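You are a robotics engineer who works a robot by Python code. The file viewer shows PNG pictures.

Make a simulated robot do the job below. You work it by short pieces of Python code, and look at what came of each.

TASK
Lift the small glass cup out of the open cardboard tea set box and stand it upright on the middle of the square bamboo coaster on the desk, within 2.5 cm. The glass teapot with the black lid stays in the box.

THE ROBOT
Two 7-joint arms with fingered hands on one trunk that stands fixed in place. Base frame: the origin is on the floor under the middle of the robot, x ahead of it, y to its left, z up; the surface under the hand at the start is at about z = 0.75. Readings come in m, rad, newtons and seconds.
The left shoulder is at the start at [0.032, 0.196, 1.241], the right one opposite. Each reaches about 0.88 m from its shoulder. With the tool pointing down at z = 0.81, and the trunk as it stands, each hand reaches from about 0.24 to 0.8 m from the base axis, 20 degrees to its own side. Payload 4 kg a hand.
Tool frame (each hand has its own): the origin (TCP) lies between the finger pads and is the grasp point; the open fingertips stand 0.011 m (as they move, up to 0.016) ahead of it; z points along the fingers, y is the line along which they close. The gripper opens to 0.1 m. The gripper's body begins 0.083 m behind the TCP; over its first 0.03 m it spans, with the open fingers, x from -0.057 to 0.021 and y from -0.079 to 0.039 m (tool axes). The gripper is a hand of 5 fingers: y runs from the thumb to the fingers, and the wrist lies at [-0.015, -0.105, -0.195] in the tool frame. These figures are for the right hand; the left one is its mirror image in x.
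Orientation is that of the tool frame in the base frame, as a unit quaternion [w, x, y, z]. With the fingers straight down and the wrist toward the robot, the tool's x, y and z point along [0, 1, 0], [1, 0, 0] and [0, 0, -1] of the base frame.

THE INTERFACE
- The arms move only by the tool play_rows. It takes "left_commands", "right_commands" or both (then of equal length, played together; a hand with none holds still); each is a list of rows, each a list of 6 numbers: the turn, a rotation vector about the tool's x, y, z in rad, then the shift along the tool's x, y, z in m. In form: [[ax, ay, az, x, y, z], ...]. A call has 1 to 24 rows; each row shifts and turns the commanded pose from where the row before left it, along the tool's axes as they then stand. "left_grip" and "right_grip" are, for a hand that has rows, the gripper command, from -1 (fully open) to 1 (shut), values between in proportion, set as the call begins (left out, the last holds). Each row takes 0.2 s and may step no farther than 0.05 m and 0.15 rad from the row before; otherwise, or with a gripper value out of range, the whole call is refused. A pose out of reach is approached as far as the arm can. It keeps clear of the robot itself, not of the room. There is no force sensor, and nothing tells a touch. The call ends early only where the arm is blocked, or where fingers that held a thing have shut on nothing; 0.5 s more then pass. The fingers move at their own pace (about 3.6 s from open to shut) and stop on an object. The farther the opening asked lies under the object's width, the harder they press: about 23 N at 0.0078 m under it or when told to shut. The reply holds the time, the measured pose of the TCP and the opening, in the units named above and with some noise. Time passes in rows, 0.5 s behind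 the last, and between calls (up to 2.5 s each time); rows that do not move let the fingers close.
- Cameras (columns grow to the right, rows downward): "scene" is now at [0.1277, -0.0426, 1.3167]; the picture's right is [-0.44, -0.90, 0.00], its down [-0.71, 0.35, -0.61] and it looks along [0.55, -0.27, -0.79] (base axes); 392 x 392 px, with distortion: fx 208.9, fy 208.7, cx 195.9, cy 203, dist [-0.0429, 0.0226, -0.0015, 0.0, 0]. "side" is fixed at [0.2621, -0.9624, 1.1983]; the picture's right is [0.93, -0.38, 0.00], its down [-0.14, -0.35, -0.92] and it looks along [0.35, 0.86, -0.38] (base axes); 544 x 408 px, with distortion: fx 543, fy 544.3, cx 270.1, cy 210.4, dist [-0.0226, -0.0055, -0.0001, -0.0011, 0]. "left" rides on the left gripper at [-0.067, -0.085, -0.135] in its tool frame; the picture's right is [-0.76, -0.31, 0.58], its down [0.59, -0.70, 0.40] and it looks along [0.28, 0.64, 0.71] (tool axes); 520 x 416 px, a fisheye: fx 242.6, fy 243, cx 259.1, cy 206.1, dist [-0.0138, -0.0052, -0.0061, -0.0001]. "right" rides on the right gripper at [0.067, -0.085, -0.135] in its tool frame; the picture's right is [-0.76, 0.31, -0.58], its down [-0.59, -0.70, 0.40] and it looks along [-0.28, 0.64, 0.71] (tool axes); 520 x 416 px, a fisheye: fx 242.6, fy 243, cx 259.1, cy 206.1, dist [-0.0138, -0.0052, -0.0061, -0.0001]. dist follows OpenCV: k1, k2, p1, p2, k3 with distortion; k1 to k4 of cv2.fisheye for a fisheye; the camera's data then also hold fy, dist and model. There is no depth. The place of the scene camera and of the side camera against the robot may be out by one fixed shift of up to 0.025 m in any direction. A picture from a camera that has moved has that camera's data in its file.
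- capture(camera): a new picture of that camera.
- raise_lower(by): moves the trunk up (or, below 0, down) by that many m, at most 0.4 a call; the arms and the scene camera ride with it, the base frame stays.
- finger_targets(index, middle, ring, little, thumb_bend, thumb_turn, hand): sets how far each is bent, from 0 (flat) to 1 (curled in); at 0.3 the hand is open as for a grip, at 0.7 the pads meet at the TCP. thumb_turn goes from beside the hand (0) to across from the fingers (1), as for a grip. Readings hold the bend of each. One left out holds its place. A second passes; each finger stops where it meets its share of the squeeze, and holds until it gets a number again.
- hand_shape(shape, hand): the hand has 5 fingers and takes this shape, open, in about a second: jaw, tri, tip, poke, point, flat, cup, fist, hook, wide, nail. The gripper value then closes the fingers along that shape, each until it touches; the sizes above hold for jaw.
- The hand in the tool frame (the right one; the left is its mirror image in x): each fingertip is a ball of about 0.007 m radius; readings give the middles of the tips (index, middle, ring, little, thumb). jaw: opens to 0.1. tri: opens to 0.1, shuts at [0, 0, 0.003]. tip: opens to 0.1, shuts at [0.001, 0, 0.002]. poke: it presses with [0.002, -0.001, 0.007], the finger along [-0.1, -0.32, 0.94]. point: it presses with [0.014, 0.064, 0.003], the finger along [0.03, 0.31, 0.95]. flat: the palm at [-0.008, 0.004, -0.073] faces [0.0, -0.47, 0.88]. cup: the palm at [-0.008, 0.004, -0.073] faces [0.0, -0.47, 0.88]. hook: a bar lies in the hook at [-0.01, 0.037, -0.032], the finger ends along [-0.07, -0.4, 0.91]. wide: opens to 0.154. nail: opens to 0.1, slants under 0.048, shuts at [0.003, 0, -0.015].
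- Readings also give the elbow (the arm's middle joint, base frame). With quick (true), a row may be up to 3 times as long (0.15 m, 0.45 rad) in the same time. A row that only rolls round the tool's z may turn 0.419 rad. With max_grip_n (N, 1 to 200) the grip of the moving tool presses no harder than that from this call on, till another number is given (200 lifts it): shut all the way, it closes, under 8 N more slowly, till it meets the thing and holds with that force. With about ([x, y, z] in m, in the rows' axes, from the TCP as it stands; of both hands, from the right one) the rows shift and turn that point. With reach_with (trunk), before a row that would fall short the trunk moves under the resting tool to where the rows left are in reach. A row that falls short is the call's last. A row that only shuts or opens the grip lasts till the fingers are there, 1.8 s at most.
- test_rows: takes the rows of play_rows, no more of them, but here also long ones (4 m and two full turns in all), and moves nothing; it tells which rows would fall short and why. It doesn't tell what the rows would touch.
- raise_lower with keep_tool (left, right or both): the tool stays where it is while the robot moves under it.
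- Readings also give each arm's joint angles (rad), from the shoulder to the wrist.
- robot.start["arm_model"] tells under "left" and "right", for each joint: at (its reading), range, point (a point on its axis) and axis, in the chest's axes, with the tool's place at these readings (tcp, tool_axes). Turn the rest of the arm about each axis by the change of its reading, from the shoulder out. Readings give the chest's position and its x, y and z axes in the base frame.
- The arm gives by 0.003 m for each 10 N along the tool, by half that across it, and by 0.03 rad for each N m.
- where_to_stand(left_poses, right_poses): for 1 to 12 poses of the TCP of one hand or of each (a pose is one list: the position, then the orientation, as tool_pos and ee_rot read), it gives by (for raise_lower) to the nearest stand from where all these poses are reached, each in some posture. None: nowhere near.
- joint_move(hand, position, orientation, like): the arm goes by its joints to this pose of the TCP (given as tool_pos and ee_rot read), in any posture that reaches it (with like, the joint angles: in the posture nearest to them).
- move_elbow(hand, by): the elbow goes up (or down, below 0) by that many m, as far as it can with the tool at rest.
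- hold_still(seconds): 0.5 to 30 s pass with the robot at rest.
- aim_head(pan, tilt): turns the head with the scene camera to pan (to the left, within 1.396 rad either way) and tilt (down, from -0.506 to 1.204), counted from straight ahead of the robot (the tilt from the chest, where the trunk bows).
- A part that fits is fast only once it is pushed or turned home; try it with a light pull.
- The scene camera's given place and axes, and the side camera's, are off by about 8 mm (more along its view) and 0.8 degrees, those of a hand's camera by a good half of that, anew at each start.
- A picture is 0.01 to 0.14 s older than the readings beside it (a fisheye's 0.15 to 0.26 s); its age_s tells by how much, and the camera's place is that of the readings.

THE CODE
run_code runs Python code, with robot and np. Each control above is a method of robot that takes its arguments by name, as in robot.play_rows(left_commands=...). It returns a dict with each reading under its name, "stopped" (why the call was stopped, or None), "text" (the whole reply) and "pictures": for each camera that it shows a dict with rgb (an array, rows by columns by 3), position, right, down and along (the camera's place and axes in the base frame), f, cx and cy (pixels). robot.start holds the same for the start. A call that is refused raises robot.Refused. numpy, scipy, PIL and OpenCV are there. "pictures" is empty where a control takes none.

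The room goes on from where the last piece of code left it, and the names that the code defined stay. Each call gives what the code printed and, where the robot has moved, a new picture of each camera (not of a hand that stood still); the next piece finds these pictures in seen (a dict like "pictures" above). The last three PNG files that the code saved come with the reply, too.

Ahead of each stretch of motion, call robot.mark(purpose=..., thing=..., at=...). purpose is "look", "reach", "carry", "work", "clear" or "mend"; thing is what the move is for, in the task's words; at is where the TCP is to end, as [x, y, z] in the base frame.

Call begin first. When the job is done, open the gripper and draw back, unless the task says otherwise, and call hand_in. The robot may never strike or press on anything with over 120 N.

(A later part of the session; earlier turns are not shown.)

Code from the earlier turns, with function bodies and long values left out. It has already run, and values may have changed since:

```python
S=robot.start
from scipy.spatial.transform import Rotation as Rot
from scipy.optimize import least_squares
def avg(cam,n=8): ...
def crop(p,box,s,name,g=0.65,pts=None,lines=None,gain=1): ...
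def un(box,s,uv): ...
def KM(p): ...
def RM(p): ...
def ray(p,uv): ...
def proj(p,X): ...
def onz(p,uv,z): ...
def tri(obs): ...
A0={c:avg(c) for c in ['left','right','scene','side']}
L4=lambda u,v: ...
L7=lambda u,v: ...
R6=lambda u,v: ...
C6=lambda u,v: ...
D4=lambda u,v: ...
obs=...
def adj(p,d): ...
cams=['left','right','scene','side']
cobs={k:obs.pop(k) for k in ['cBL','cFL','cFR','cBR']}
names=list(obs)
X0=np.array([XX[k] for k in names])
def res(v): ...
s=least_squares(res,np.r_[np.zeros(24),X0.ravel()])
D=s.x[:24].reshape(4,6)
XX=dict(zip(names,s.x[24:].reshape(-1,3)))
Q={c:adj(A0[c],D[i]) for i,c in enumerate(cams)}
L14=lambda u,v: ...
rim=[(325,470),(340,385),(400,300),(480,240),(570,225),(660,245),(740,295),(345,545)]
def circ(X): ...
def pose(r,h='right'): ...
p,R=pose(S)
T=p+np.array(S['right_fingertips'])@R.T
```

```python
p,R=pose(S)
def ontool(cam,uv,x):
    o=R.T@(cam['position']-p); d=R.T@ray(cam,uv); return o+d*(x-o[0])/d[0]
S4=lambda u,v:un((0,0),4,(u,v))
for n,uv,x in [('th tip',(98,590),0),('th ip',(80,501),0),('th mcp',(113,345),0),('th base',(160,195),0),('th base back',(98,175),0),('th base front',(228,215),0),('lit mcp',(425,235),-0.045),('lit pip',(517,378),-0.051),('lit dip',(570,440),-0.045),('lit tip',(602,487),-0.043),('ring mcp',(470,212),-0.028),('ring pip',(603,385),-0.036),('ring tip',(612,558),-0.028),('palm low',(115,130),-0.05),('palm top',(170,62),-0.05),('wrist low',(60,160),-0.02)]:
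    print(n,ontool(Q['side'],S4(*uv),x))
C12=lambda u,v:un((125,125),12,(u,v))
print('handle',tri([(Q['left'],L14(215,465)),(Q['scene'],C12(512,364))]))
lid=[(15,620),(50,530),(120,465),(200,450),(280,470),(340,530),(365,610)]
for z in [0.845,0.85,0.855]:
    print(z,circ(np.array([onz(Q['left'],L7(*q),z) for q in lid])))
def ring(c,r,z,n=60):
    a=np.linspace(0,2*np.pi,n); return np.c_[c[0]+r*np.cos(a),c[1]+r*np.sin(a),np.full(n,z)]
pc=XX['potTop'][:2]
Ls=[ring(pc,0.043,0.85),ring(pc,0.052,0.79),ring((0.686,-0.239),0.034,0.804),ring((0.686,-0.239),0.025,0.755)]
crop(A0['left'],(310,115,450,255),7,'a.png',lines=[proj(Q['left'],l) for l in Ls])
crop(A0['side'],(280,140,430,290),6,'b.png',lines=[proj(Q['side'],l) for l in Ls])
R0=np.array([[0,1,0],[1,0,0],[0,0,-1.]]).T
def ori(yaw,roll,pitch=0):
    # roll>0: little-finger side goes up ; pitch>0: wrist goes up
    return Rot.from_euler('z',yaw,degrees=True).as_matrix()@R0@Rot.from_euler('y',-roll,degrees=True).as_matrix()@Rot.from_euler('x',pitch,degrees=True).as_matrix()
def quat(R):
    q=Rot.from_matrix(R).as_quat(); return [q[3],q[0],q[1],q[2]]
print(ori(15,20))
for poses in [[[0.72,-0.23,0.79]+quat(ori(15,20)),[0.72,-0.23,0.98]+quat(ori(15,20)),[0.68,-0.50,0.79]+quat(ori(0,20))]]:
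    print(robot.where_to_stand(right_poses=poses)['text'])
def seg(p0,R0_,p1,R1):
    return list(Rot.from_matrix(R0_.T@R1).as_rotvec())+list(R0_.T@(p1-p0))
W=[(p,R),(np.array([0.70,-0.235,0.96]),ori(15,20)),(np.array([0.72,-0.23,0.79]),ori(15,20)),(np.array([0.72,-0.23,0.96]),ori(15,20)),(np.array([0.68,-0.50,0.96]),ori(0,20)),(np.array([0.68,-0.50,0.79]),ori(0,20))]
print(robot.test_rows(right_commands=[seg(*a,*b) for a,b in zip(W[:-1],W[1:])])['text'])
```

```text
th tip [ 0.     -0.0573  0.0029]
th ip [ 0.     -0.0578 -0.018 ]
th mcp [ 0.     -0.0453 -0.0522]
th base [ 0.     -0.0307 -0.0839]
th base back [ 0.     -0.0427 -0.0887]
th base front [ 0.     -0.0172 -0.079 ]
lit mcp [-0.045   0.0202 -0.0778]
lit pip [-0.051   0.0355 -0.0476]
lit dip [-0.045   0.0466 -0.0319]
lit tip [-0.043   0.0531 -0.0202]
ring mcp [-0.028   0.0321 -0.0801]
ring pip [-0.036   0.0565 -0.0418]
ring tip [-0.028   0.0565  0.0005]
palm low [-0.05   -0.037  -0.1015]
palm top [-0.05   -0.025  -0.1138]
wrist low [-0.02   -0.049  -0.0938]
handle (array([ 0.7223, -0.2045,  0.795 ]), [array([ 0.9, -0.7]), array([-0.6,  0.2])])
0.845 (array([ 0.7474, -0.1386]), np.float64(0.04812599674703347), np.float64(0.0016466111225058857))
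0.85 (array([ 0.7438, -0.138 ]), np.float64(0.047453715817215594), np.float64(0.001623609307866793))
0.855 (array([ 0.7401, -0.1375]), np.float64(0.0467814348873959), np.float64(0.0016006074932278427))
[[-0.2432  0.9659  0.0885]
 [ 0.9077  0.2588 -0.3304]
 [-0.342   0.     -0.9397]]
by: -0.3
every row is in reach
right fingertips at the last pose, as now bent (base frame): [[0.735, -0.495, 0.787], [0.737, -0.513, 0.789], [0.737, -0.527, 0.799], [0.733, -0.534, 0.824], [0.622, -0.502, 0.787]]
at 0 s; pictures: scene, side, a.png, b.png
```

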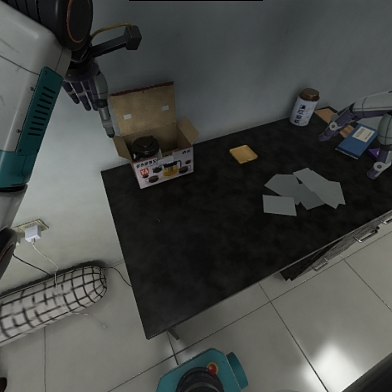

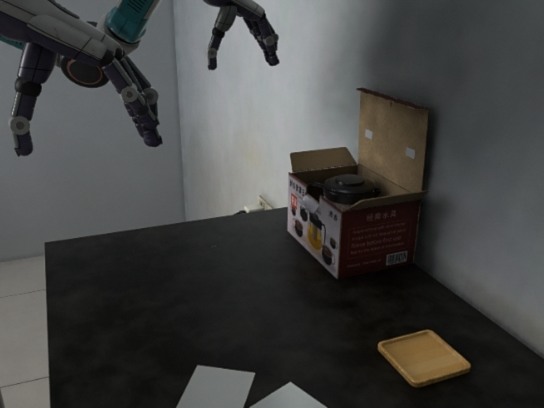

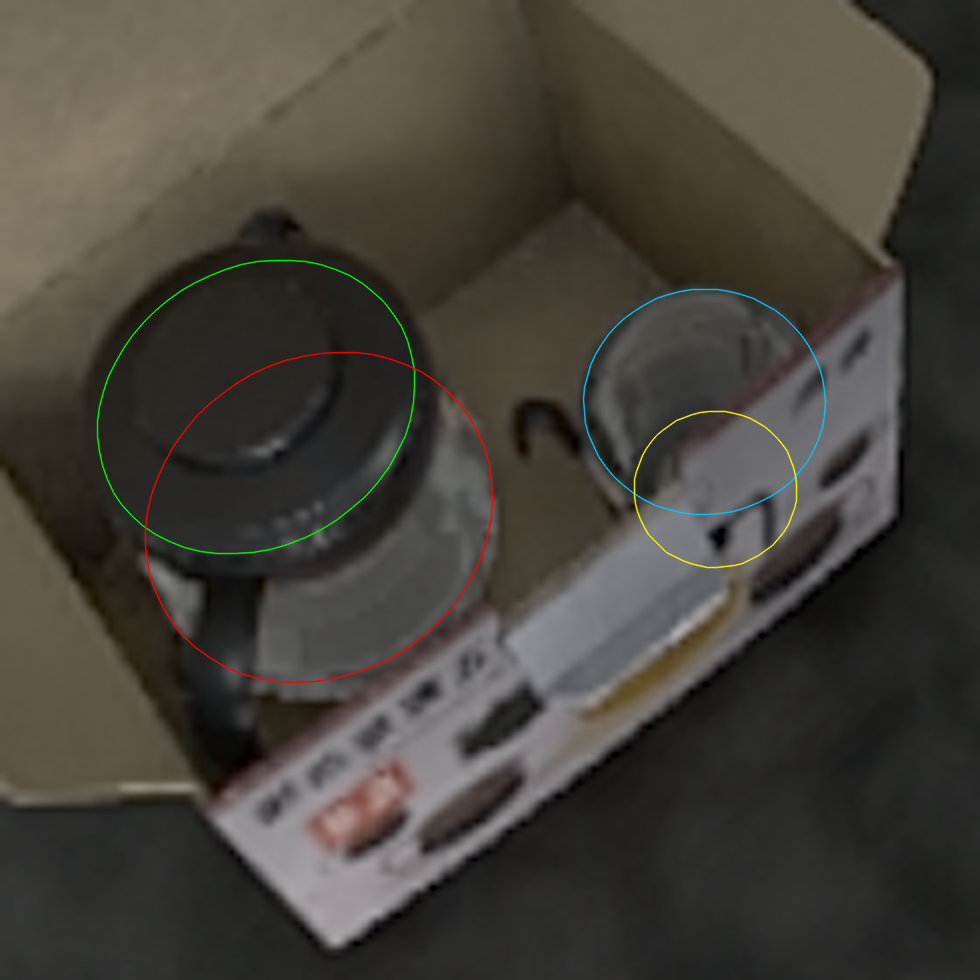

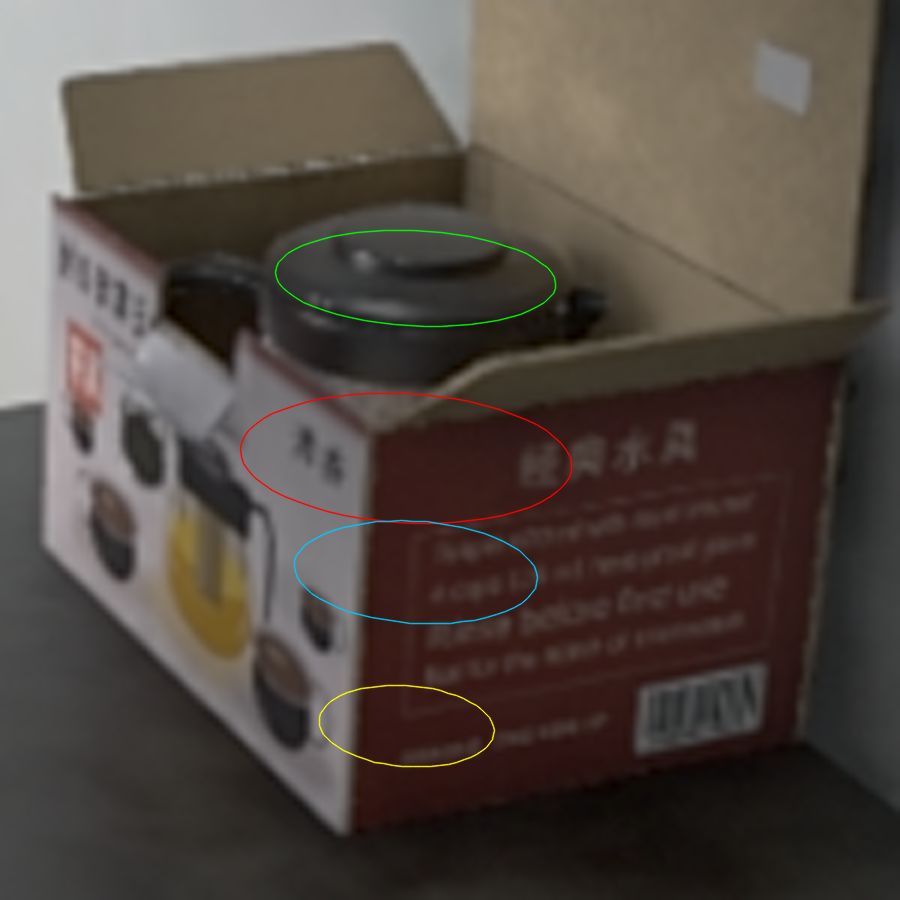

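```python
def finger(mcp,tip,l1,l2,sgn=1):
    mcp=np.array(mcp);tip=np.array(tip);d=tip-mcp;L=np.linalg.norm(d);u=d/L
    a=min(l1,(l1*l1-l2*l2+L*L)/(2*L));h=np.sqrt(max(l1*l1-a*a,0))
    n=np.array([0,u[2],-u[1]]);n/=np.linalg.norm(n)
    return mcp,mcp+a*u+sgn*h*n,tip
OPEN=np.array([[0.006,0.056,0],[-0.011,0.057,0.004],[-0.028,0.058,0],[-0.043,0.054,-0.021],[0,-0.058,0.003]])
SHUT=np.array([[0.006,0.007,0.002],[-0.011,0.007,0.004],[-0.027,0.008,0],[-0.043,0.009,-0.012],[0,-0.008,0.003]])
MCP=[(0.013,0.030,-0.080),(-0.008,0.033,-0.079),(-0.028,0.029,-0.079),(-0.047,0.020,-0.078)]
LL=[(0.043,0.044),(0.045,0.047),(0.042,0.043),(0.034,0.033)]
def hand(b):
    T=OPEN+(SHUT-OPEN)*((np.array(b)-0.3)/0.4)[:,None]; out=[]
    def cap(a,b_,r0,r1,n):
        for t in np.linspace(0,1,7): out.append((np.array(a)*(1-t)+np.array(b_)*t,r0*(1-t)+r1*t,n))
    for i,n in enumerate(['index','middle','ring','little']):
        m,pp,t=finger(MCP[i],T[i],*LL[i]); cap(m,pp,0.0105,0.009,n+'1'); cap(pp,t,0.008,0.007,n+'2')
    base=np.array([0,-0.031,-0.084]); d=T[4]-base
    cap(base,base+d*0.38+[0,-0.004,0],0.016,0.012,'th0'); cap(base+d*0.38+[0,-0.004,0],base+d*0.77+[0,-0.007,0],0.011,0.009,'th1'); cap(base+d*0.77+[0,-0.007,0],T[4],0.009,0.007,'th2')
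    cap(MCP[3],(-0.044,-0.035,-0.107),0.011,0.013,'palmL'); cap(MCP[0],(0.007,-0.035,-0.11),0.011,0.014,'palmI')
    cap((-0.03,-0.057,-0.12),(0,-0.057,-0.12),0.025,0.025,'heel')
    out.append((np.array([0.07,-0.092,-0.143]),0.026,'cam'))
    return np.array([o[0] for o in out]),np.array([o[1] for o in out]),[o[2] for o in out]
env=dict(xf=0.6505,xb=0.7925,yr=-0.274,top=0.869,pot=np.array([0.7415,-0.1373]),cup=np.array([0.686,-0.239]),rc=0.033,zr=0.803,ha=44)
def clear(tcp,R,b):
    X,r,n=hand(b); X=tcp+X@R.T; e=env; o={}
    up=np.maximum(X[:,2]-e['top'],0)
    dr=X[:,1]-e['yr']; o['right']=np.where(up>0,np.where(up>dr,(dr+up)*0.7,np.hypot(dr,up)),dr)-r
    o['front']=np.hypot(X[:,0]-e['xf'],up)-r-0.001
    o['back']=e['xb']-X[:,0]-r
    dp=np.linalg.norm(X[:,:2]-e['pot'],axis=1)
    cyl=lambda rr,zz:np.where(X[:,2]>zz,np.hypot(np.maximum(dp-rr,0),X[:,2]-zz),dp-rr)
    o['pot']=np.minimum(np.minimum(cyl(0.048,0.852),cyl(0.027,0.865)),cyl(0.054,0.81))-r
    u=np.array([np.cos(np.radians(e['ha'])),np.sin(np.radians(e['ha']))])
    H=np.array([[*(e['cup']+u*t),z] for t in np.linspace(0.035,0.053,6) for z in (0.794,0.787)])
    o['handle']=np.linalg.norm(X[:,None]-H,axis=2).min(1)-r-0.003
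    return {k:(round(float(v.min())*1000,1),n[int(v.argmin())]) for k,v in o.items()}
def gpose(yaw,roll,pitch,depth=0.012):
    R=ori(yaw,roll,pitch); a=np.radians(yaw)
    c=np.array([*(env['cup']+env['rc']*np.array([np.cos(a),np.sin(a)])),env['zr']-depth])
    return c-R@np.array([-0.002,0,0.003]),R
for name,bs in [('jaw',[[0.58]*5,[0.69]*5]),('3 close',[[0.58]*5,[0.69,0.69,0.58,0.58,0.69]]),('little open',[[0.6,0.6,0.45,0.35,0.58],[0.69,0.69,0.45,0.35,0.69]])]:
    best=[]
    for yaw in range(0,25,3):
        for roll in range(0,28,3):
            for pitch in (-10,-5,0,5,10):
                cs=[clear(*gpose(yaw,roll,pitch),b) for b in bs]
                c={k:min(x[k] for x in cs) for k in cs[0]}
                best.append((min(v[0]+(2 if k=='handle' else 0) for k,v in c.items()),yaw,roll,pitch,c))
    best.sort(key=lambda t:-t[0]); print(name)
    for t in best[:2]+[t for t in best if t[3]==0][:2]: print('  ',t)
Rg=ori(15,11)
for ex in [0,0.01,0.02]:
    W=[(p,R),(np.array([0.715,-0.23,0.93]),Rg),(np.array([0.72+ex,-0.23,0.79]),Rg),(np.array([0.72,-0.23,0.97]),Rg),(np.array([0.68,-0.495,0.96]),Rg),(np.array([0.68+ex,-0.495,0.795]),Rg)]
    print(ex,robot.test_rows(right_commands=[seg(*a,*b) for a,b in zip(W[:-1],W[1:])])['text'])
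print(robot.where_to_stand(right_poses=[list(w[0])+quat(w[1]) for w in W[1:]])['text'])
```

```text
jaw
   (3.5, 18, 3, 10, {'right': (3.8, 'little2'), 'front': (29.3, 'th1'), 'back': (13.1, 'ring1'), 'pot': (4.8, 'index1'), 'handle': (1.5, 'index2')})
   (3.4, 18, 3, 5, {'right': (3.5, 'little2'), 'front': (26.0, 'th0'), 'back': (16.1, 'ring1'), 'pot': (6.0, 'index1'), 'handle': (1.4, 'index2')})
   (3.3, 18, 6, 0, {'right': (4.1, 'little2'), 'front': (17.8, 'th0'), 'back': (20.2, 'ring1'), 'pot': (4.3, 'index1'), 'handle': (1.3, 'index2')})
   (2.4, 18, 3, 0, {'right': (2.4, 'little1'), 'front': (19.1, 'th0'), 'back': (19.5, 'ring1'), 'pot': (7.3, 'index1'), 'handle': (1.2, 'index2')})
3 close
   (5.1, 15, 6, 10, {'right': (5.1, 'little2'), 'front': (29.2, 'th1'), 'back': (13.6, 'ring1'), 'pot': (5.5, 'index1'), 'handle': (3.4, 'index2')})
   (5.1, 15, 9, -5, {'right': (5.8, 'little2'), 'front': (9.7, 'th0'), 'back': (24.0, 'middle1'), 'pot': (5.3, 'index1'), 'handle': (3.1, 'index2')})
   (3.9, 15, 6, 0, {'right': (3.9, 'little1'), 'front': (18.3, 'th0'), 'back': (19.9, 'middle1'), 'pot': (7.5, 'index1'), 'handle': (3.3, 'index2')})
   (3.9, 15, 9, 0, {'right': (5.9, 'little2'), 'front': (17.2, 'th0'), 'back': (20.4, 'middle1'), 'pot': (3.9, 'index1'), 'handle': (3.4, 'index2')})
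little open
   (6.3, 9, 12, -5, {'right': (6.3, 'little1'), 'front': (10.3, 'th0'), 'back': (15.9, 'little2'), 'pot': (7.4, 'index1'), 'handle': (7.0, 'index2')})
   (6.2, 12, 9, 5, {'right': (6.3, 'little1'), 'front': (25.0, 'heel'), 'back': (9.9, 'ring1'), 'pot': (6.2, 'index1'), 'handle': (5.5, 'index2')})
   (5.8, 9, 12, 0, {'right': (5.8, 'little2'), 'front': (16.6, 'heel'), 'back': (13.6, 'little2'), 'pot': (6.5, 'index1'), 'handle': (7.4, 'index2')})
   (5.8, 12, 9, 0, {'right': (5.8, 'little1'), 'front': (17.8, 'heel'), 'back': (12.2, 'little2'), 'pot': (6.9, 'index1'), 'handle': (5.4, 'index2')})
0 right hand would fall short: row 5 (row 5: the arm is stretched; short by 0.016 m and 0.0 rad; the last pose is in reach with the trunk moved by -0.15 m; with reach_with the robot looks for a place from which the rows are in reach)
right fingertips at the last pose, as now bent (base frame): [[0.731, -0.476, 0.793], [0.738, -0.492, 0.792], [0.742, -0.508, 0.8], [0.741, -0.519, 0.823], [0.624, -0.512, 0.791]]
0.01 right hand would fall short: row 5 (row 5: the arm is stretched; short by 0.032 m and 0.0 rad; the last pose is in reach with the trunk moved by -0.15 m; with reach_with the robot looks for a place from which the rows are in reach)
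right fingertips at the last pose, as now bent (base frame): [[0.741, -0.476, 0.793], [0.748, -0.493, 0.792], [0.752, -0.508, 0.8], [0.751, -0.519, 0.823], [0.634, -0.512, 0.791]]
0.02 right hand would fall short: row 5 (row 5: the arm is stretched; short by 0.049 m and 0.0 rad; the last pose is in reach with the trunk moved by -0.05 m; with reach_with the robot looks for a place from which the rows are in reach)
right fingertips at the last pose, as now bent (base frame): [[0.751, -0.476, 0.793], [0.758, -0.492, 0.792], [0.762, -0.508, 0.8], [0.761, -0.519, 0.823], [0.644, -0.512, 0.791]]
by: -0.3
at 0 s; pictures: scene, side
```

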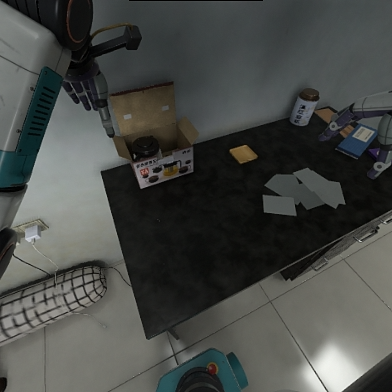

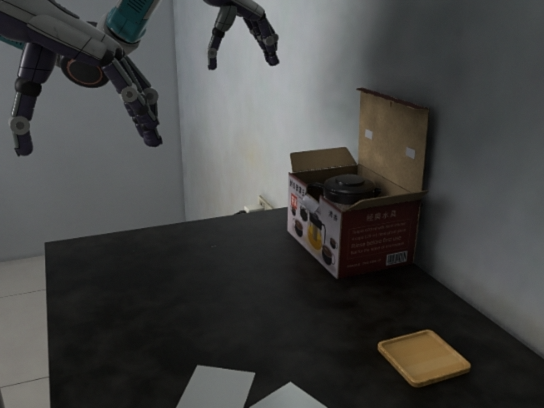

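```python
from scipy.spatial.transform import Slerp
def rows_from(W): return [seg(*a,*b) for a,b in zip(W[:-1],W[1:])]
def ease(n):
    t=np.linspace(0,1,n+1); return 3*t**2-2*t**3
def line(p0,Ra,p1,Rb,n):
    sl=Slerp([0,1],Rot.from_matrix([Ra,Rb]))
    return [(p0+(p1-p0)*s,sl(min(max(s,0),1)).as_matrix()) for s in ease(n)]
robot.mark(purpose='reach',thing='small glass cup',at=[0.718,-0.232,0.794])
r=robot.raise_lower(by=-0.12)
print(r['text'])
p,R=pose(r)
Rg=ori(13,9); ph=np.array([0.706,-0.233,0.93])
rows=rows_from(line(p,R,ph,Rg,16))
t=robot.test_rows(right_commands=rows)['text']; print(t)
if t.startswith('every') and p[2]>0.925:
    r=robot.play_rows(right_commands=rows,right_grip=0.36)
    print(r['text'])
```

```text
time_s: 2.0
left_tool_pos: [0.5717, -0.0363, 0.9532]
left_ee_rot: [0.0, 0.708, 0.707, -0.001]
left_opening: 0.0997
left_shape: jaw
left_bend: [0.3, 0.3, 0.3, 0.3, 0.3, 0.98]
left_fingertips: [[-0.0058, 0.0552, -0.0005], [0.0102, 0.0566, 0.004], [0.0276, 0.0587, 0.0002], [0.0435, 0.0525, -0.0213], [0.0001, -0.0578, 0.003]]
left_joint angles: [0.963, -0.101, -0.564, 1.754, 0.031, -1.988, 0.583]
left_elbow: [0.325, 0.1435, 0.9158]
right_tool_pos: [0.2786, -0.4248, 0.9398]
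right_ee_rot: [-0.001, 0.707, 0.707, 0.001]
right_opening: 0.0998
right_shape: jaw
right_bend: [0.3, 0.3, 0.3, 0.3, 0.3, 0.98]
right_fingertips: [[0.0064, 0.0552, 0.0004], [-0.0106, 0.0569, 0.0041], [-0.0282, 0.057, 0.0002], [-0.0426, 0.0527, -0.0209], [-0.0001, -0.0579, 0.0028]]
right_joint angles: [0.454, 2.56, -1.072, 2.482, 0.492, 0.016, 1.491]
right_elbow: [-0.0273, -0.4059, 1.3816]
trunk travel left (down, up): [-0.319, 0.428]
chest position: [0.0329, -0.0006, 1.1208]
chest axes: [[0.9942, 0.0, -0.1079], [0.0001, 1.0, 0.0004], [0.1079, -0.0004, 0.9942]]
head pan, tilt: [-0.456, 0.913]
every row is in reach
right fingertips at the last pose, as now bent (base frame): [[0.758, -0.215, 0.928], [0.764, -0.232, 0.927], [0.768, -0.247, 0.933], [0.767, -0.26, 0.957], [0.65, -0.247, 0.926]]
time_s: 5.7
left_tool_pos: [0.5708, -0.0353, 0.9523]
left_ee_rot: [-0.001, 0.707, 0.707, -0.001]
left_opening: 0.0997
left_shape: jaw
left_bend: [0.3, 0.3, 0.3, 0.3, 0.3, 0.98]
left_fingertips: [[-0.0058, 0.0552, -0.0005], [0.0102, 0.0566, 0.004], [0.0276, 0.0587, 0.0002], [0.0435, 0.0525, -0.0213], [0.0001, -0.0578, 0.003]]
left_joint angles: [0.96, -0.099, -0.565, 1.754, 0.033, -1.984, 0.585]
left_elbow: [0.3266, 0.1468, 0.9166]
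right_tool_pos: [0.7067, -0.2341, 0.929]
right_ee_rot: [0.062, 0.622, 0.779, -0.049]
right_opening: 0.0326
right_shape: jaw
right_bend: [0.57, 0.57, 0.57, 0.57, 0.57, 1.0]
right_fingertips: [[0.0062, 0.0228, 0.0044], [-0.0112, 0.0235, 0.0036], [-0.0269, 0.0232, 0.0017], [-0.043, 0.0252, -0.0103], [-0.0001, -0.0235, 0.0037]]
right_joint angles: [-1.004, 2.559, 0.773, 1.37, 1.569, -0.641, 0.585]
right_elbow: [0.3271, -0.3665, 1.2342]
right joints allow a turn about the tool's z of: [0.524, -0.698]
trunk travel left (down, up): [-0.319, 0.428]
chest position: [0.032, -0.0005, 1.1232]
chest axes: [[0.9942, 0.0, -0.1074], [0.0001, 1.0, 0.0002], [0.1074, -0.0002, 0.9942]]
head pan, tilt: [-0.456, 0.913]
at 6 s; pictures: scene, right, left, side
```

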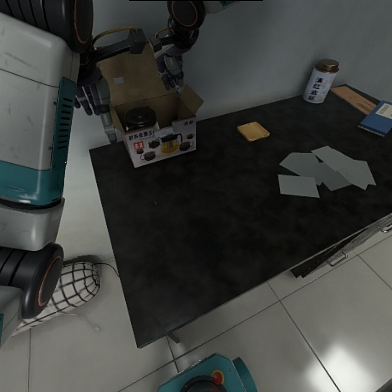

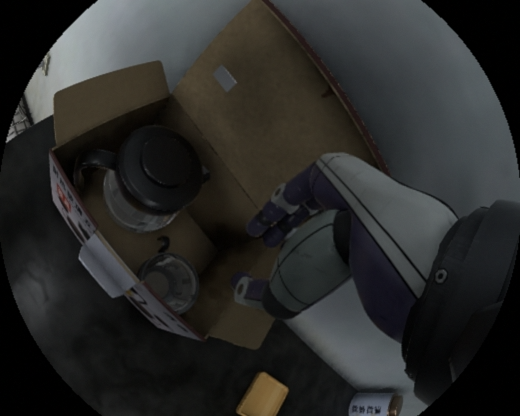

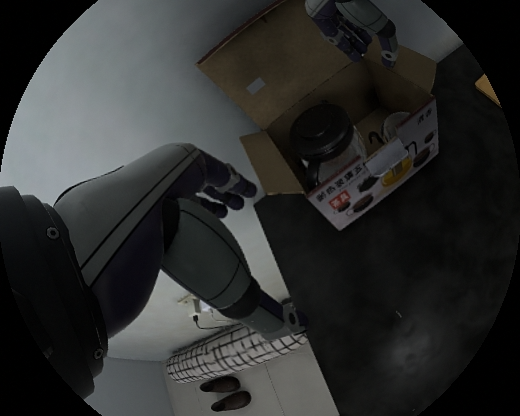

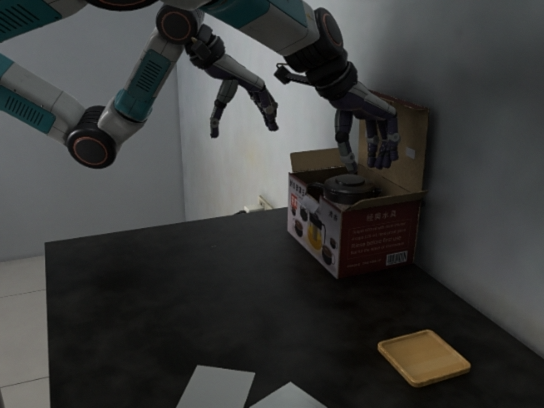

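```python
r1=r
A1={c:avg(c,10) for c in ['left','right','scene','side']}
crop(A1['right'],(40,50,320,360),4,'a.png',g=0.55)
crop(A1['right'],(115,220,235,350),9,'b.png',g=0.6,gain=2)
crop(A1['side'],(260,50,440,220),6,'c.png',g=0.55,gain=1.3)
```

```text
at 6 s; pictures: a.png, b.png, c.png
```

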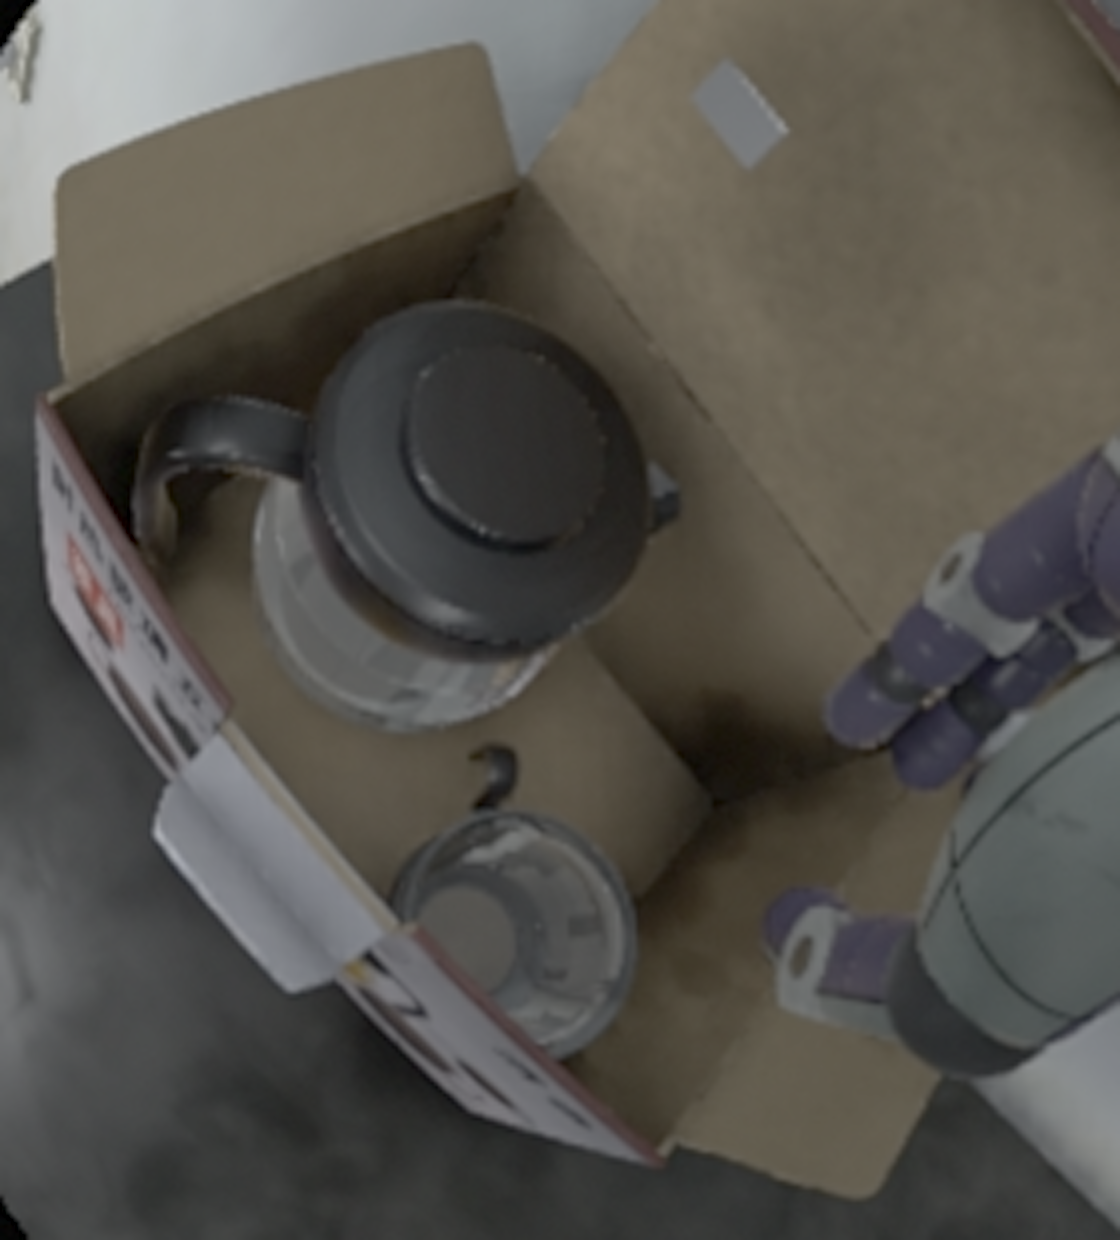

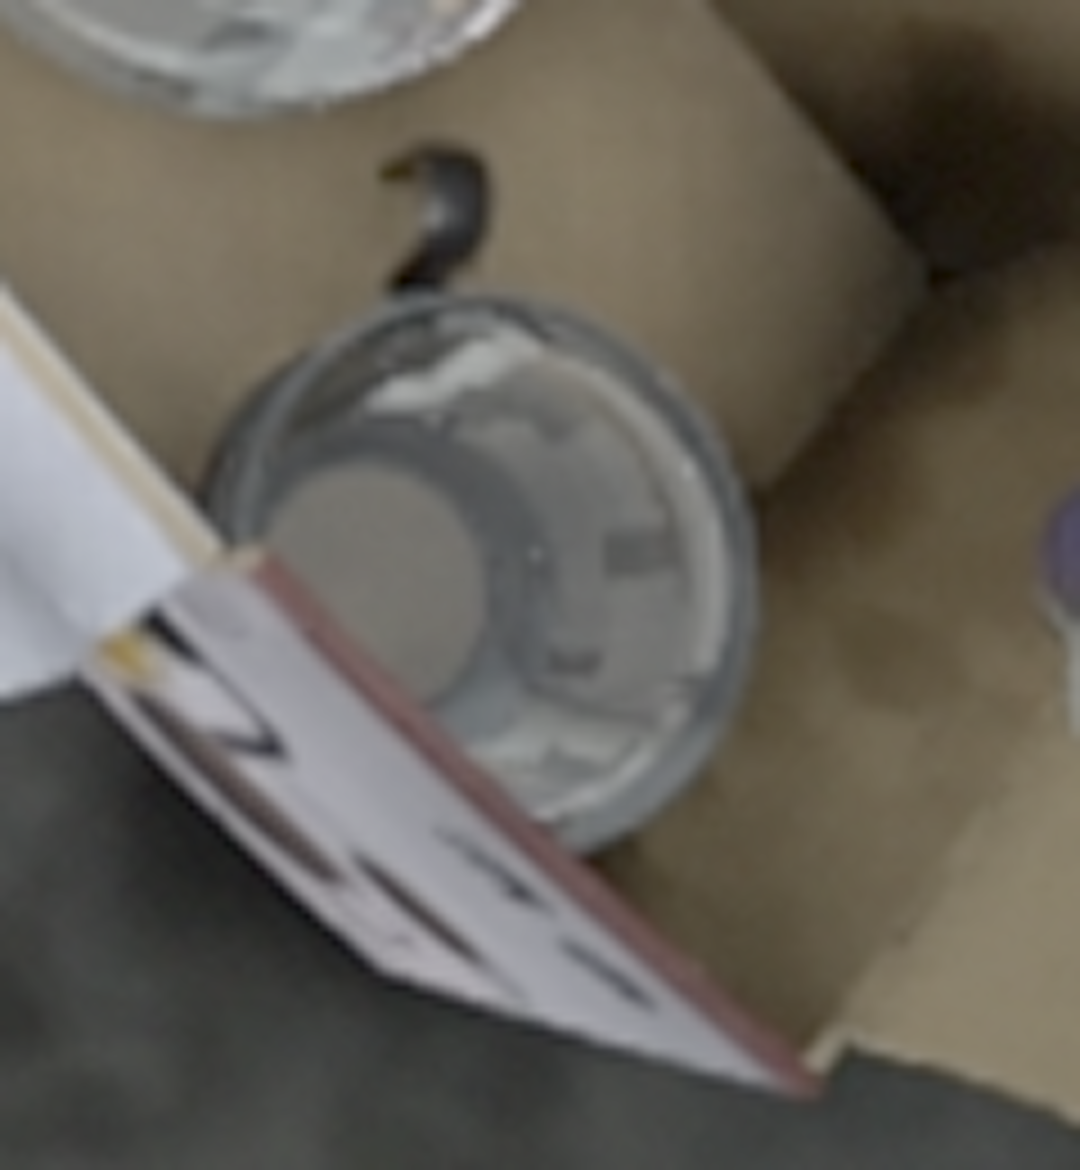

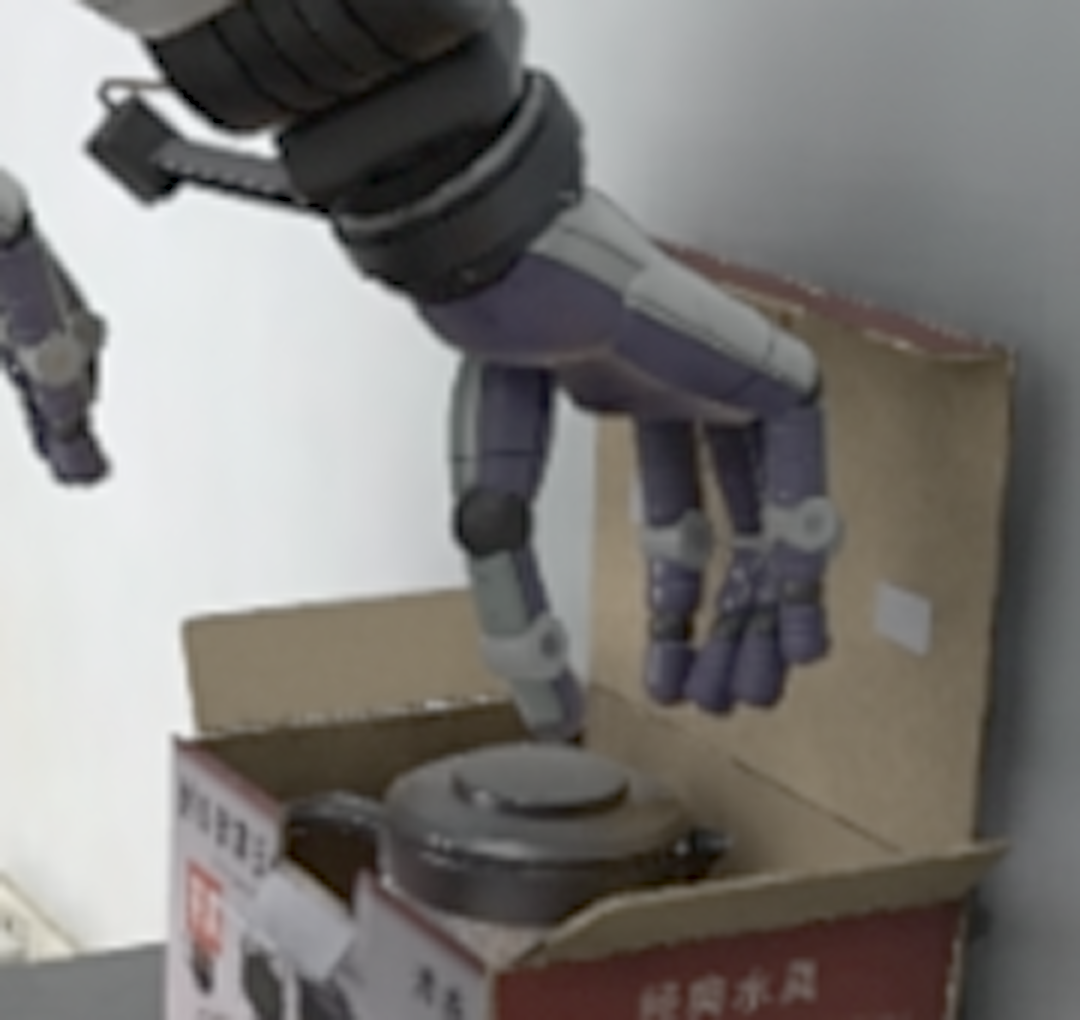

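```python
crop(A1['left'],(230,0,450,240),5,'a.png',g=0.55,gain=1.3)
crop(A1['scene'],(80,20,280,180),6,'b.png',g=0.55,gain=1.3)
crop(A1['right'],(215,140,375,416),5,'c.png',g=0.55,gain=1.3)
```

```text
at 6 s; pictures: a.png, b.png, c.png
```

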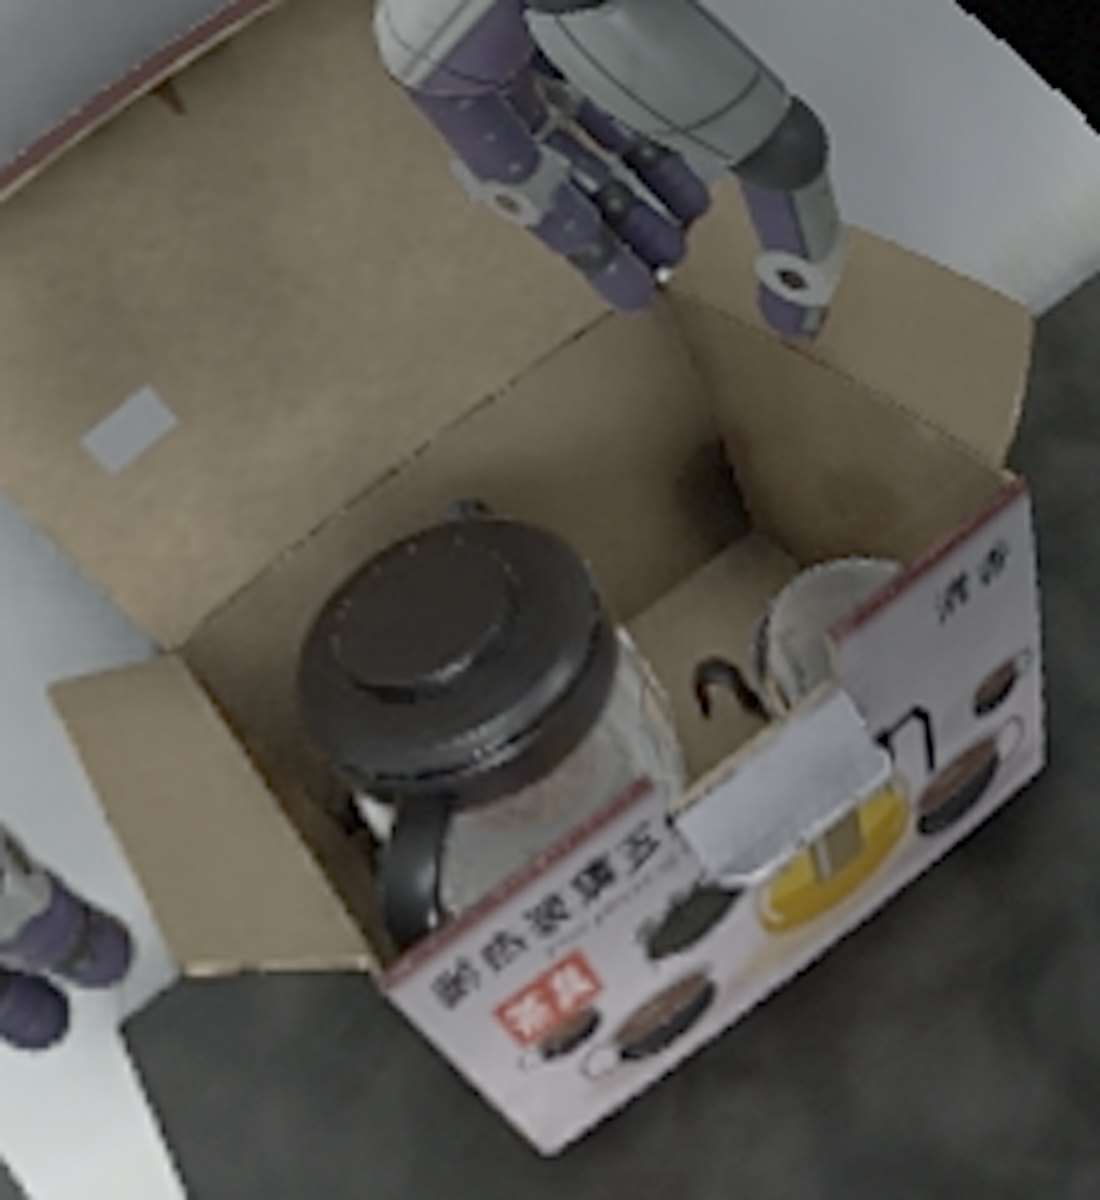

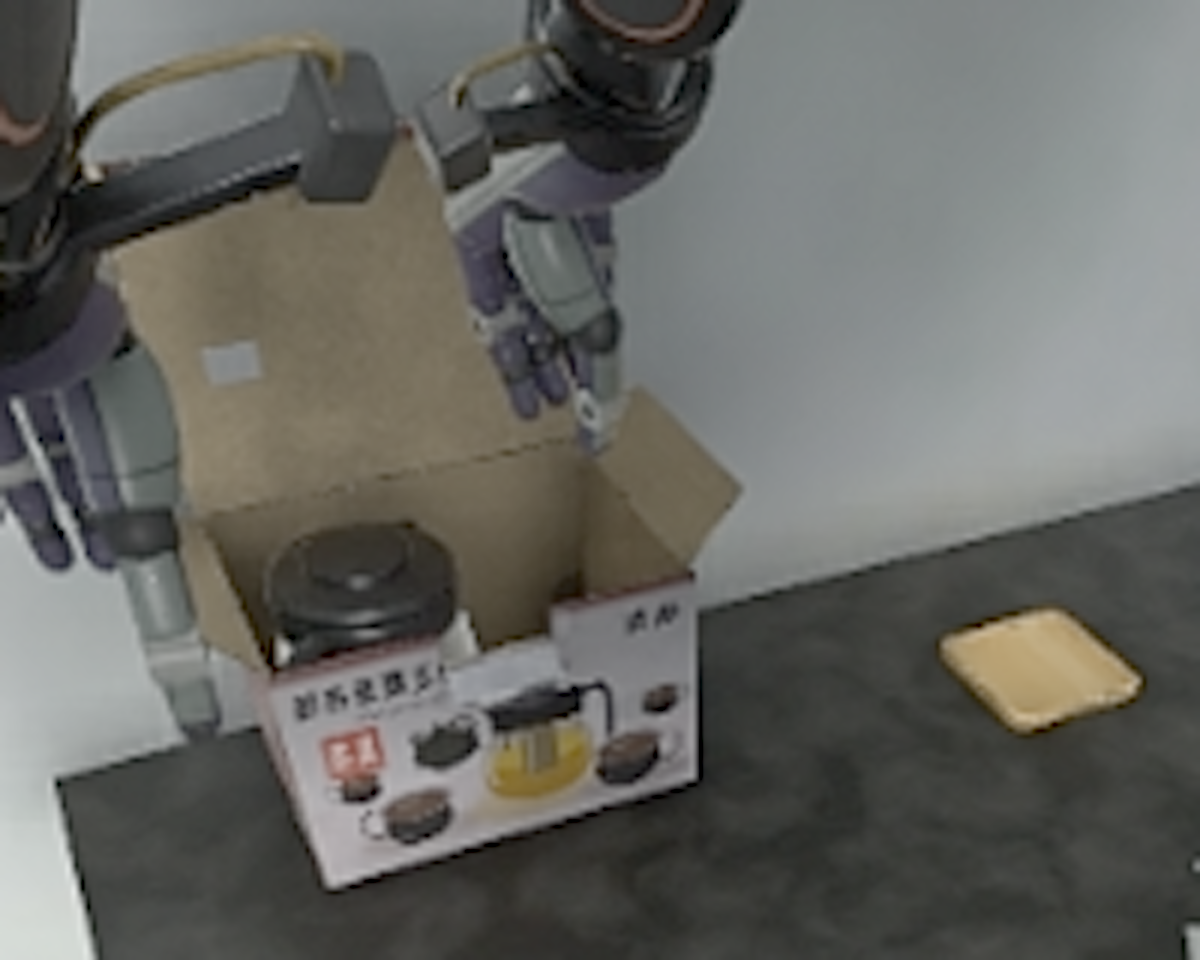

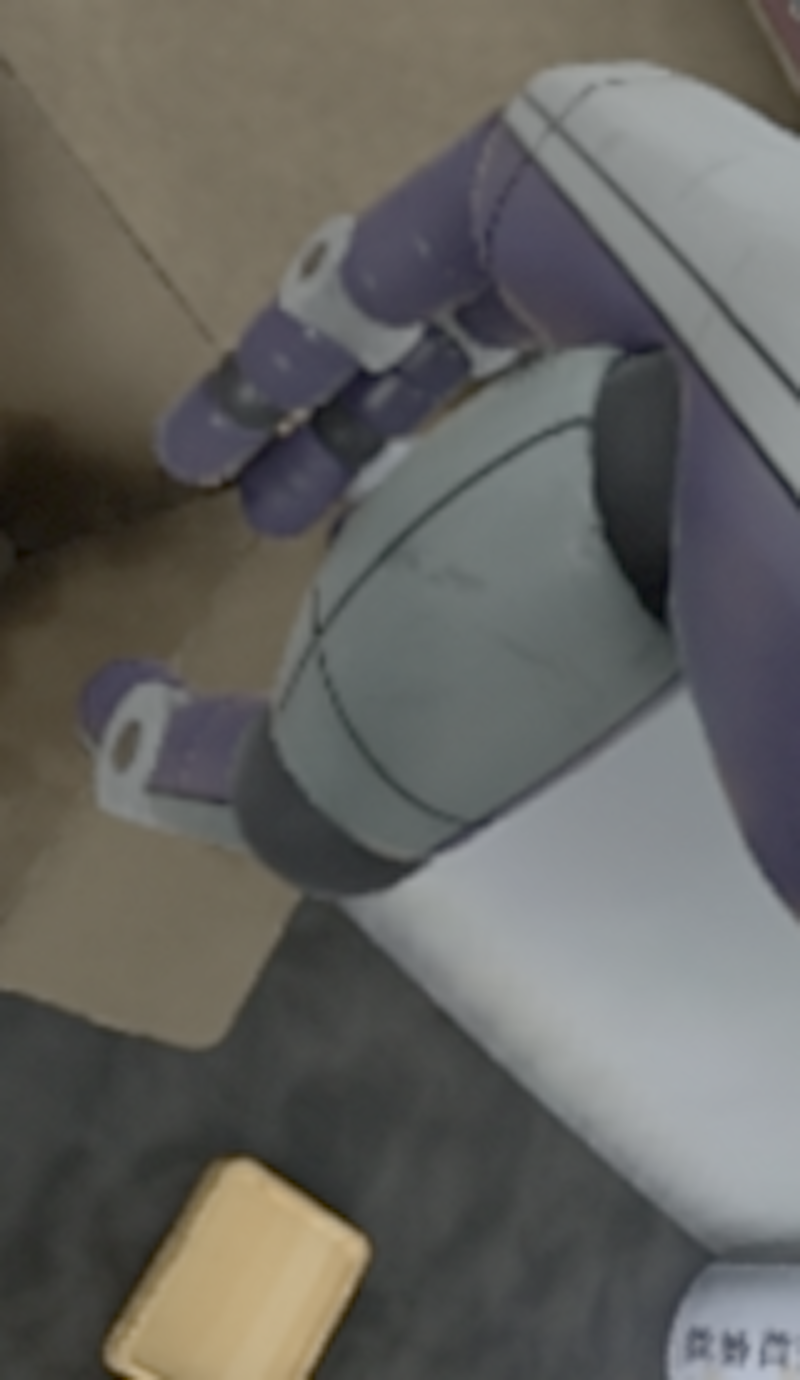

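```python
Ra=lambda u,v:un((40,50),4,(u,v)); Rb=lambda u,v:un((115,220),9,(u,v)); Sc=lambda u,v:un((260,50),6,(u,v))
La=lambda u,v:un((230,0),5,(u,v)); Cb=lambda u,v:un((80,20),6,(u,v)); Rc=lambda u,v:un((215,140),5,(u,v))
V={c+'0':A0[c] for c in cams}; V.update({c+'1':A1[c] for c in ['left','right','scene']})
O={k:{c+'0':uv for c,uv in o.items()} for k,o in obs.items()}
O['FRT'].update(right1=Rb(822,1098),left1=La(1027,478),scene1=Cb(694,573))
O['FLT'].update(right1=Ra(38,396),left1=La(383,990),scene1=Cb(267,677))
O['FRB'].update(right1=Rb(385,978),left1=La(1047,764),scene1=Cb(699,780))
O['FLB'].update(right1=Ra(50,604),left1=La(549,1158),scene1=Cb(328,890))
O['BLT'].update(right1=Ra(524,180),left1=La(174,650))
O['BRT'].update(left1=La(667,283))
O['tapeL'].update(right1=Ra(740,114),left1=La(129,430),scene1=Cb(233,363))
O['flapRf'].update(right1=Ra(870,1200),left1=La(1035,312),scene1=Cb(743,487))
O['desk'].update(left1=La(119,1024),scene1=Cb(55,779))
O['potTop'].update(right1=Ra(510,442),left1=La(424,612))
O['floor']=dict(left0=L7(505,410),right1=Rb(930,280),left1=La(752,533))
O['notchR']=dict(left0=L7(604,657),right1=Rb(253,561),left1=La(829,634),scene1=Cb(551,605),side0=Sc(362,872))
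O['notchL']=dict(right1=Ra(226,708),left1=La(652,785),left0=L7(420,818))
O['handle']=dict(left0=L14(235,480),right1=Rb(458,205),left1=La(716,673))
O['ipip']=dict(right1=Rc(314,262),left1=La(508,203),scene1=Cb(481,325))
O['thip']=dict(right1=Rc(126,745),left1=La(791,277),scene1=Cb(589,412))
known=[]
def tips(r,h='right'):
    p,R=pose(r,h); return p+np.array(r[h+'_fingertips'])@R.T
T0=tips(S);T1=tips(r1);TL=tips(S,'left')
R3=lambda u,v:un((190,130),3,(u,v))
known=[('right1',T1[0],Rc(200,443)),('right1',T1[1],Rc(283,495)),('right1',T1[4],Rc(127,705)),
 ('left1',T1[0],La(628,283)),('left1',T1[1],La(660,245)),('left1',T1[2],La(686,200)),('left1',T1[4],La(790,308)),
 ('side0',T1[0],Sc(668,680)),('side0',T1[1],Sc(712,688)),('side0',T1[2],Sc(757,684)),('side0',T1[3],Sc(803,640)),('side0',T1[4],Sc(558,716)),
 ('side0',T0[4],S4(98,590)),('side0',TL[4],S4(849,262)),('right0',T0[0],R3(240,204)),('right0',T0[1],R3(275,241)),('right0',T0[2],R3(322,267))]
rimobs=[('right1',Rb(*q)) for q in [(232,500),(262,410),(330,335),(420,294),(500,293),(590,322),(680,393),(740,490),(759,590),(745,700),(695,785),(610,848)]]+[('left0',L14(*q)) for q in rim[:7]]+[('left1',La(*q)) for q in [(753,650),(765,610),(800,572),(850,557),(895,562)]]
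def adjc(p,d):
    M=RM(p); return adj(p,np.r_[M@d[:3],M@d[3:]])
def bundle():
    vn=list(V); names=list(O); nv=len(vn)
    X0=np.array([tri([(V[c],uv) for c,uv in O[k].items()])[0] for k in names])
    def unp(v):
        D=v[:24].reshape(4,6);E=v[24:24+6*nv].reshape(nv,6);c=v[24+6*nv:28+6*nv];X=v[28+6*nv:].reshape(-1,3)
        return D,E,c,X,{n:adjc(V[n],D[cams.index(n[:-1])]+E[i]) for i,n in enumerate(vn)}
    def res(v):
        D,E,c,X,Q=unp(v); r=[]
        for k,x in zip(names,X):
            for n,uv in O[k].items(): r+=list((proj(Q[n],x)[0]-uv)/0.6)
        for n,x,uv in known: r+=list((proj(Q[n],x)[0]-uv)/0.9)
        for n,uv in rimobs: r.append((np.linalg.norm(onz(Q[n],uv,c[2])[:2]-c[:2])-c[3])/0.0006)
        for i in range(4):
            sp,sr=(0.003,0.006) if i<2 else (0.014,0.009)
            r+=list(D[i,:3]/sp)+list(D[i,3:]/sr)
        r+=list((E/np.r_[[0.0007]*3,[0.002]*3]).ravel())
        zs=[X[names.index(k),2] for k in ['FRB','FLB','desk']]; r+=list((np.array(zs)-np.mean(zs))/0.001)
        return np.array(r)
    s=least_squares(res,np.r_[np.zeros(24+6*nv),0.686,-0.239,0.803,0.034,X0.ravel()],loss='soft_l1',x_scale=0.003)
    D,E,c,X,Q=unp(s.x); print('rms',np.std(s.fun)); return D,c,dict(zip(names,X)),Q
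D,cup,XX,Q=bundle(); print(D); print('cup',cup)
for k in XX: print(k,XX[k])
p,R=pose(r1)
for k in ['ipip','thip']: print(k,'tool',R.T@(XX[k]-p))
for x in (-0.052,-0.055,-0.058): print('lit pip',ontool(Q['side0'],Sc(818,523),x))
print('bottom',circ(np.array([onz(Q['right1'],Rb(*q),0.758) for q in [(270,525),(320,475),(380,462),(440,495),(485,570),(478,650),(440,698)]])))
for z in (0.848,0.852): print('lid',circ(np.array([onz(Q['right1'],Ra(*q),z) for q in [(450,299),(560,335),(635,440),(650,520),(610,600),(520,645),(410,610),(330,520),(312,420),(365,330)]])))
print('right wall top',[onz(Q['left1'],La(*q),0.869) for q in [(750,327),(850,385),(950,440)]],[onz(Q['right1'],Rb(*q),0.869) for q in [(850,1005),(960,850)]])
print('coaster',onz(Q['right1'],Rc(240,1150),0.76),onz(Q['right1'],Rc(378,1245),0.76))
```

```text
rms 0.6025730121848601
[[-0.0034  0.0014  0.0001 -0.0034 -0.0028 -0.0032]
 [ 0.0013 -0.0018 -0.0047  0.0046  0.0017  0.0107]
 [-0.0057  0.0171  0.0019  0.002  -0.0032 -0.0134]
 [-0.0133  0.004  -0.0003 -0.0004  0.0008 -0.0025]]
cup [ 0.6855 -0.2341  0.809   0.0353]
FRT [ 0.6487 -0.274   0.8706]
FLT [ 0.6492 -0.0679  0.8704]
FRB [ 0.6474 -0.275   0.7497]
FLB [ 0.648  -0.0676  0.7499]
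BRT [ 0.7974 -0.274   0.8713]
BLT [ 0.798  -0.0702  0.8709]
tapeR [ 0.7959 -0.2367  0.9395]
tapeL [ 0.7964 -0.1048  0.9395]
flapRb [ 0.7862 -0.3053  0.8973]
flapRf [ 0.6638 -0.3044  0.899 ]
desk [0.8007 0.0463 0.7498]
potTop [ 0.743  -0.1339  0.8672]
floor [ 0.7973 -0.2703  0.7538]
notchR [ 0.6487 -0.1997  0.8719]
notchL [ 0.6491 -0.1445  0.8683]
handle [ 0.7206 -0.1997  0.7966]
ipip [ 0.7299 -0.2063  0.9607]
thip [ 0.6687 -0.2313  0.9442]
ipip tool [ 0.0167  0.0288 -0.0348]
thip tool [ 0.0087 -0.0365 -0.0168]
lit pip [-0.052   0.0229 -0.0437]
lit pip [-0.055   0.0196 -0.0443]
lit pip [-0.058   0.0164 -0.045 ]
bottom (array([ 0.6872, -0.2345]), np.float64(0.01781536819356947), np.float64(0.00022553249141529146))
lid (array([ 0.7493, -0.1316]), np.float64(0.04930425001930425), np.float64(0.0006598257567048161))
lid (array([ 0.7465, -0.1323]), np.float64(0.04835980018070885), np.float64(0.0006471864339450314))
right wall top [array([ 0.7558, -0.273 ,  0.869 ]), array([ 0.7113, -0.271 ,  0.869 ]), array([ 0.6744, -0.2722,  0.869 ])] [array([ 0.6584, -0.2719,  0.869 ]), array([ 0.6792, -0.2722,  0.869 ])]
coaster [ 0.6958 -0.4571  0.76  ] [ 0.6952 -0.5465  0.76  ]
at 6 s; pictures: none, as the robot has not moved
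```

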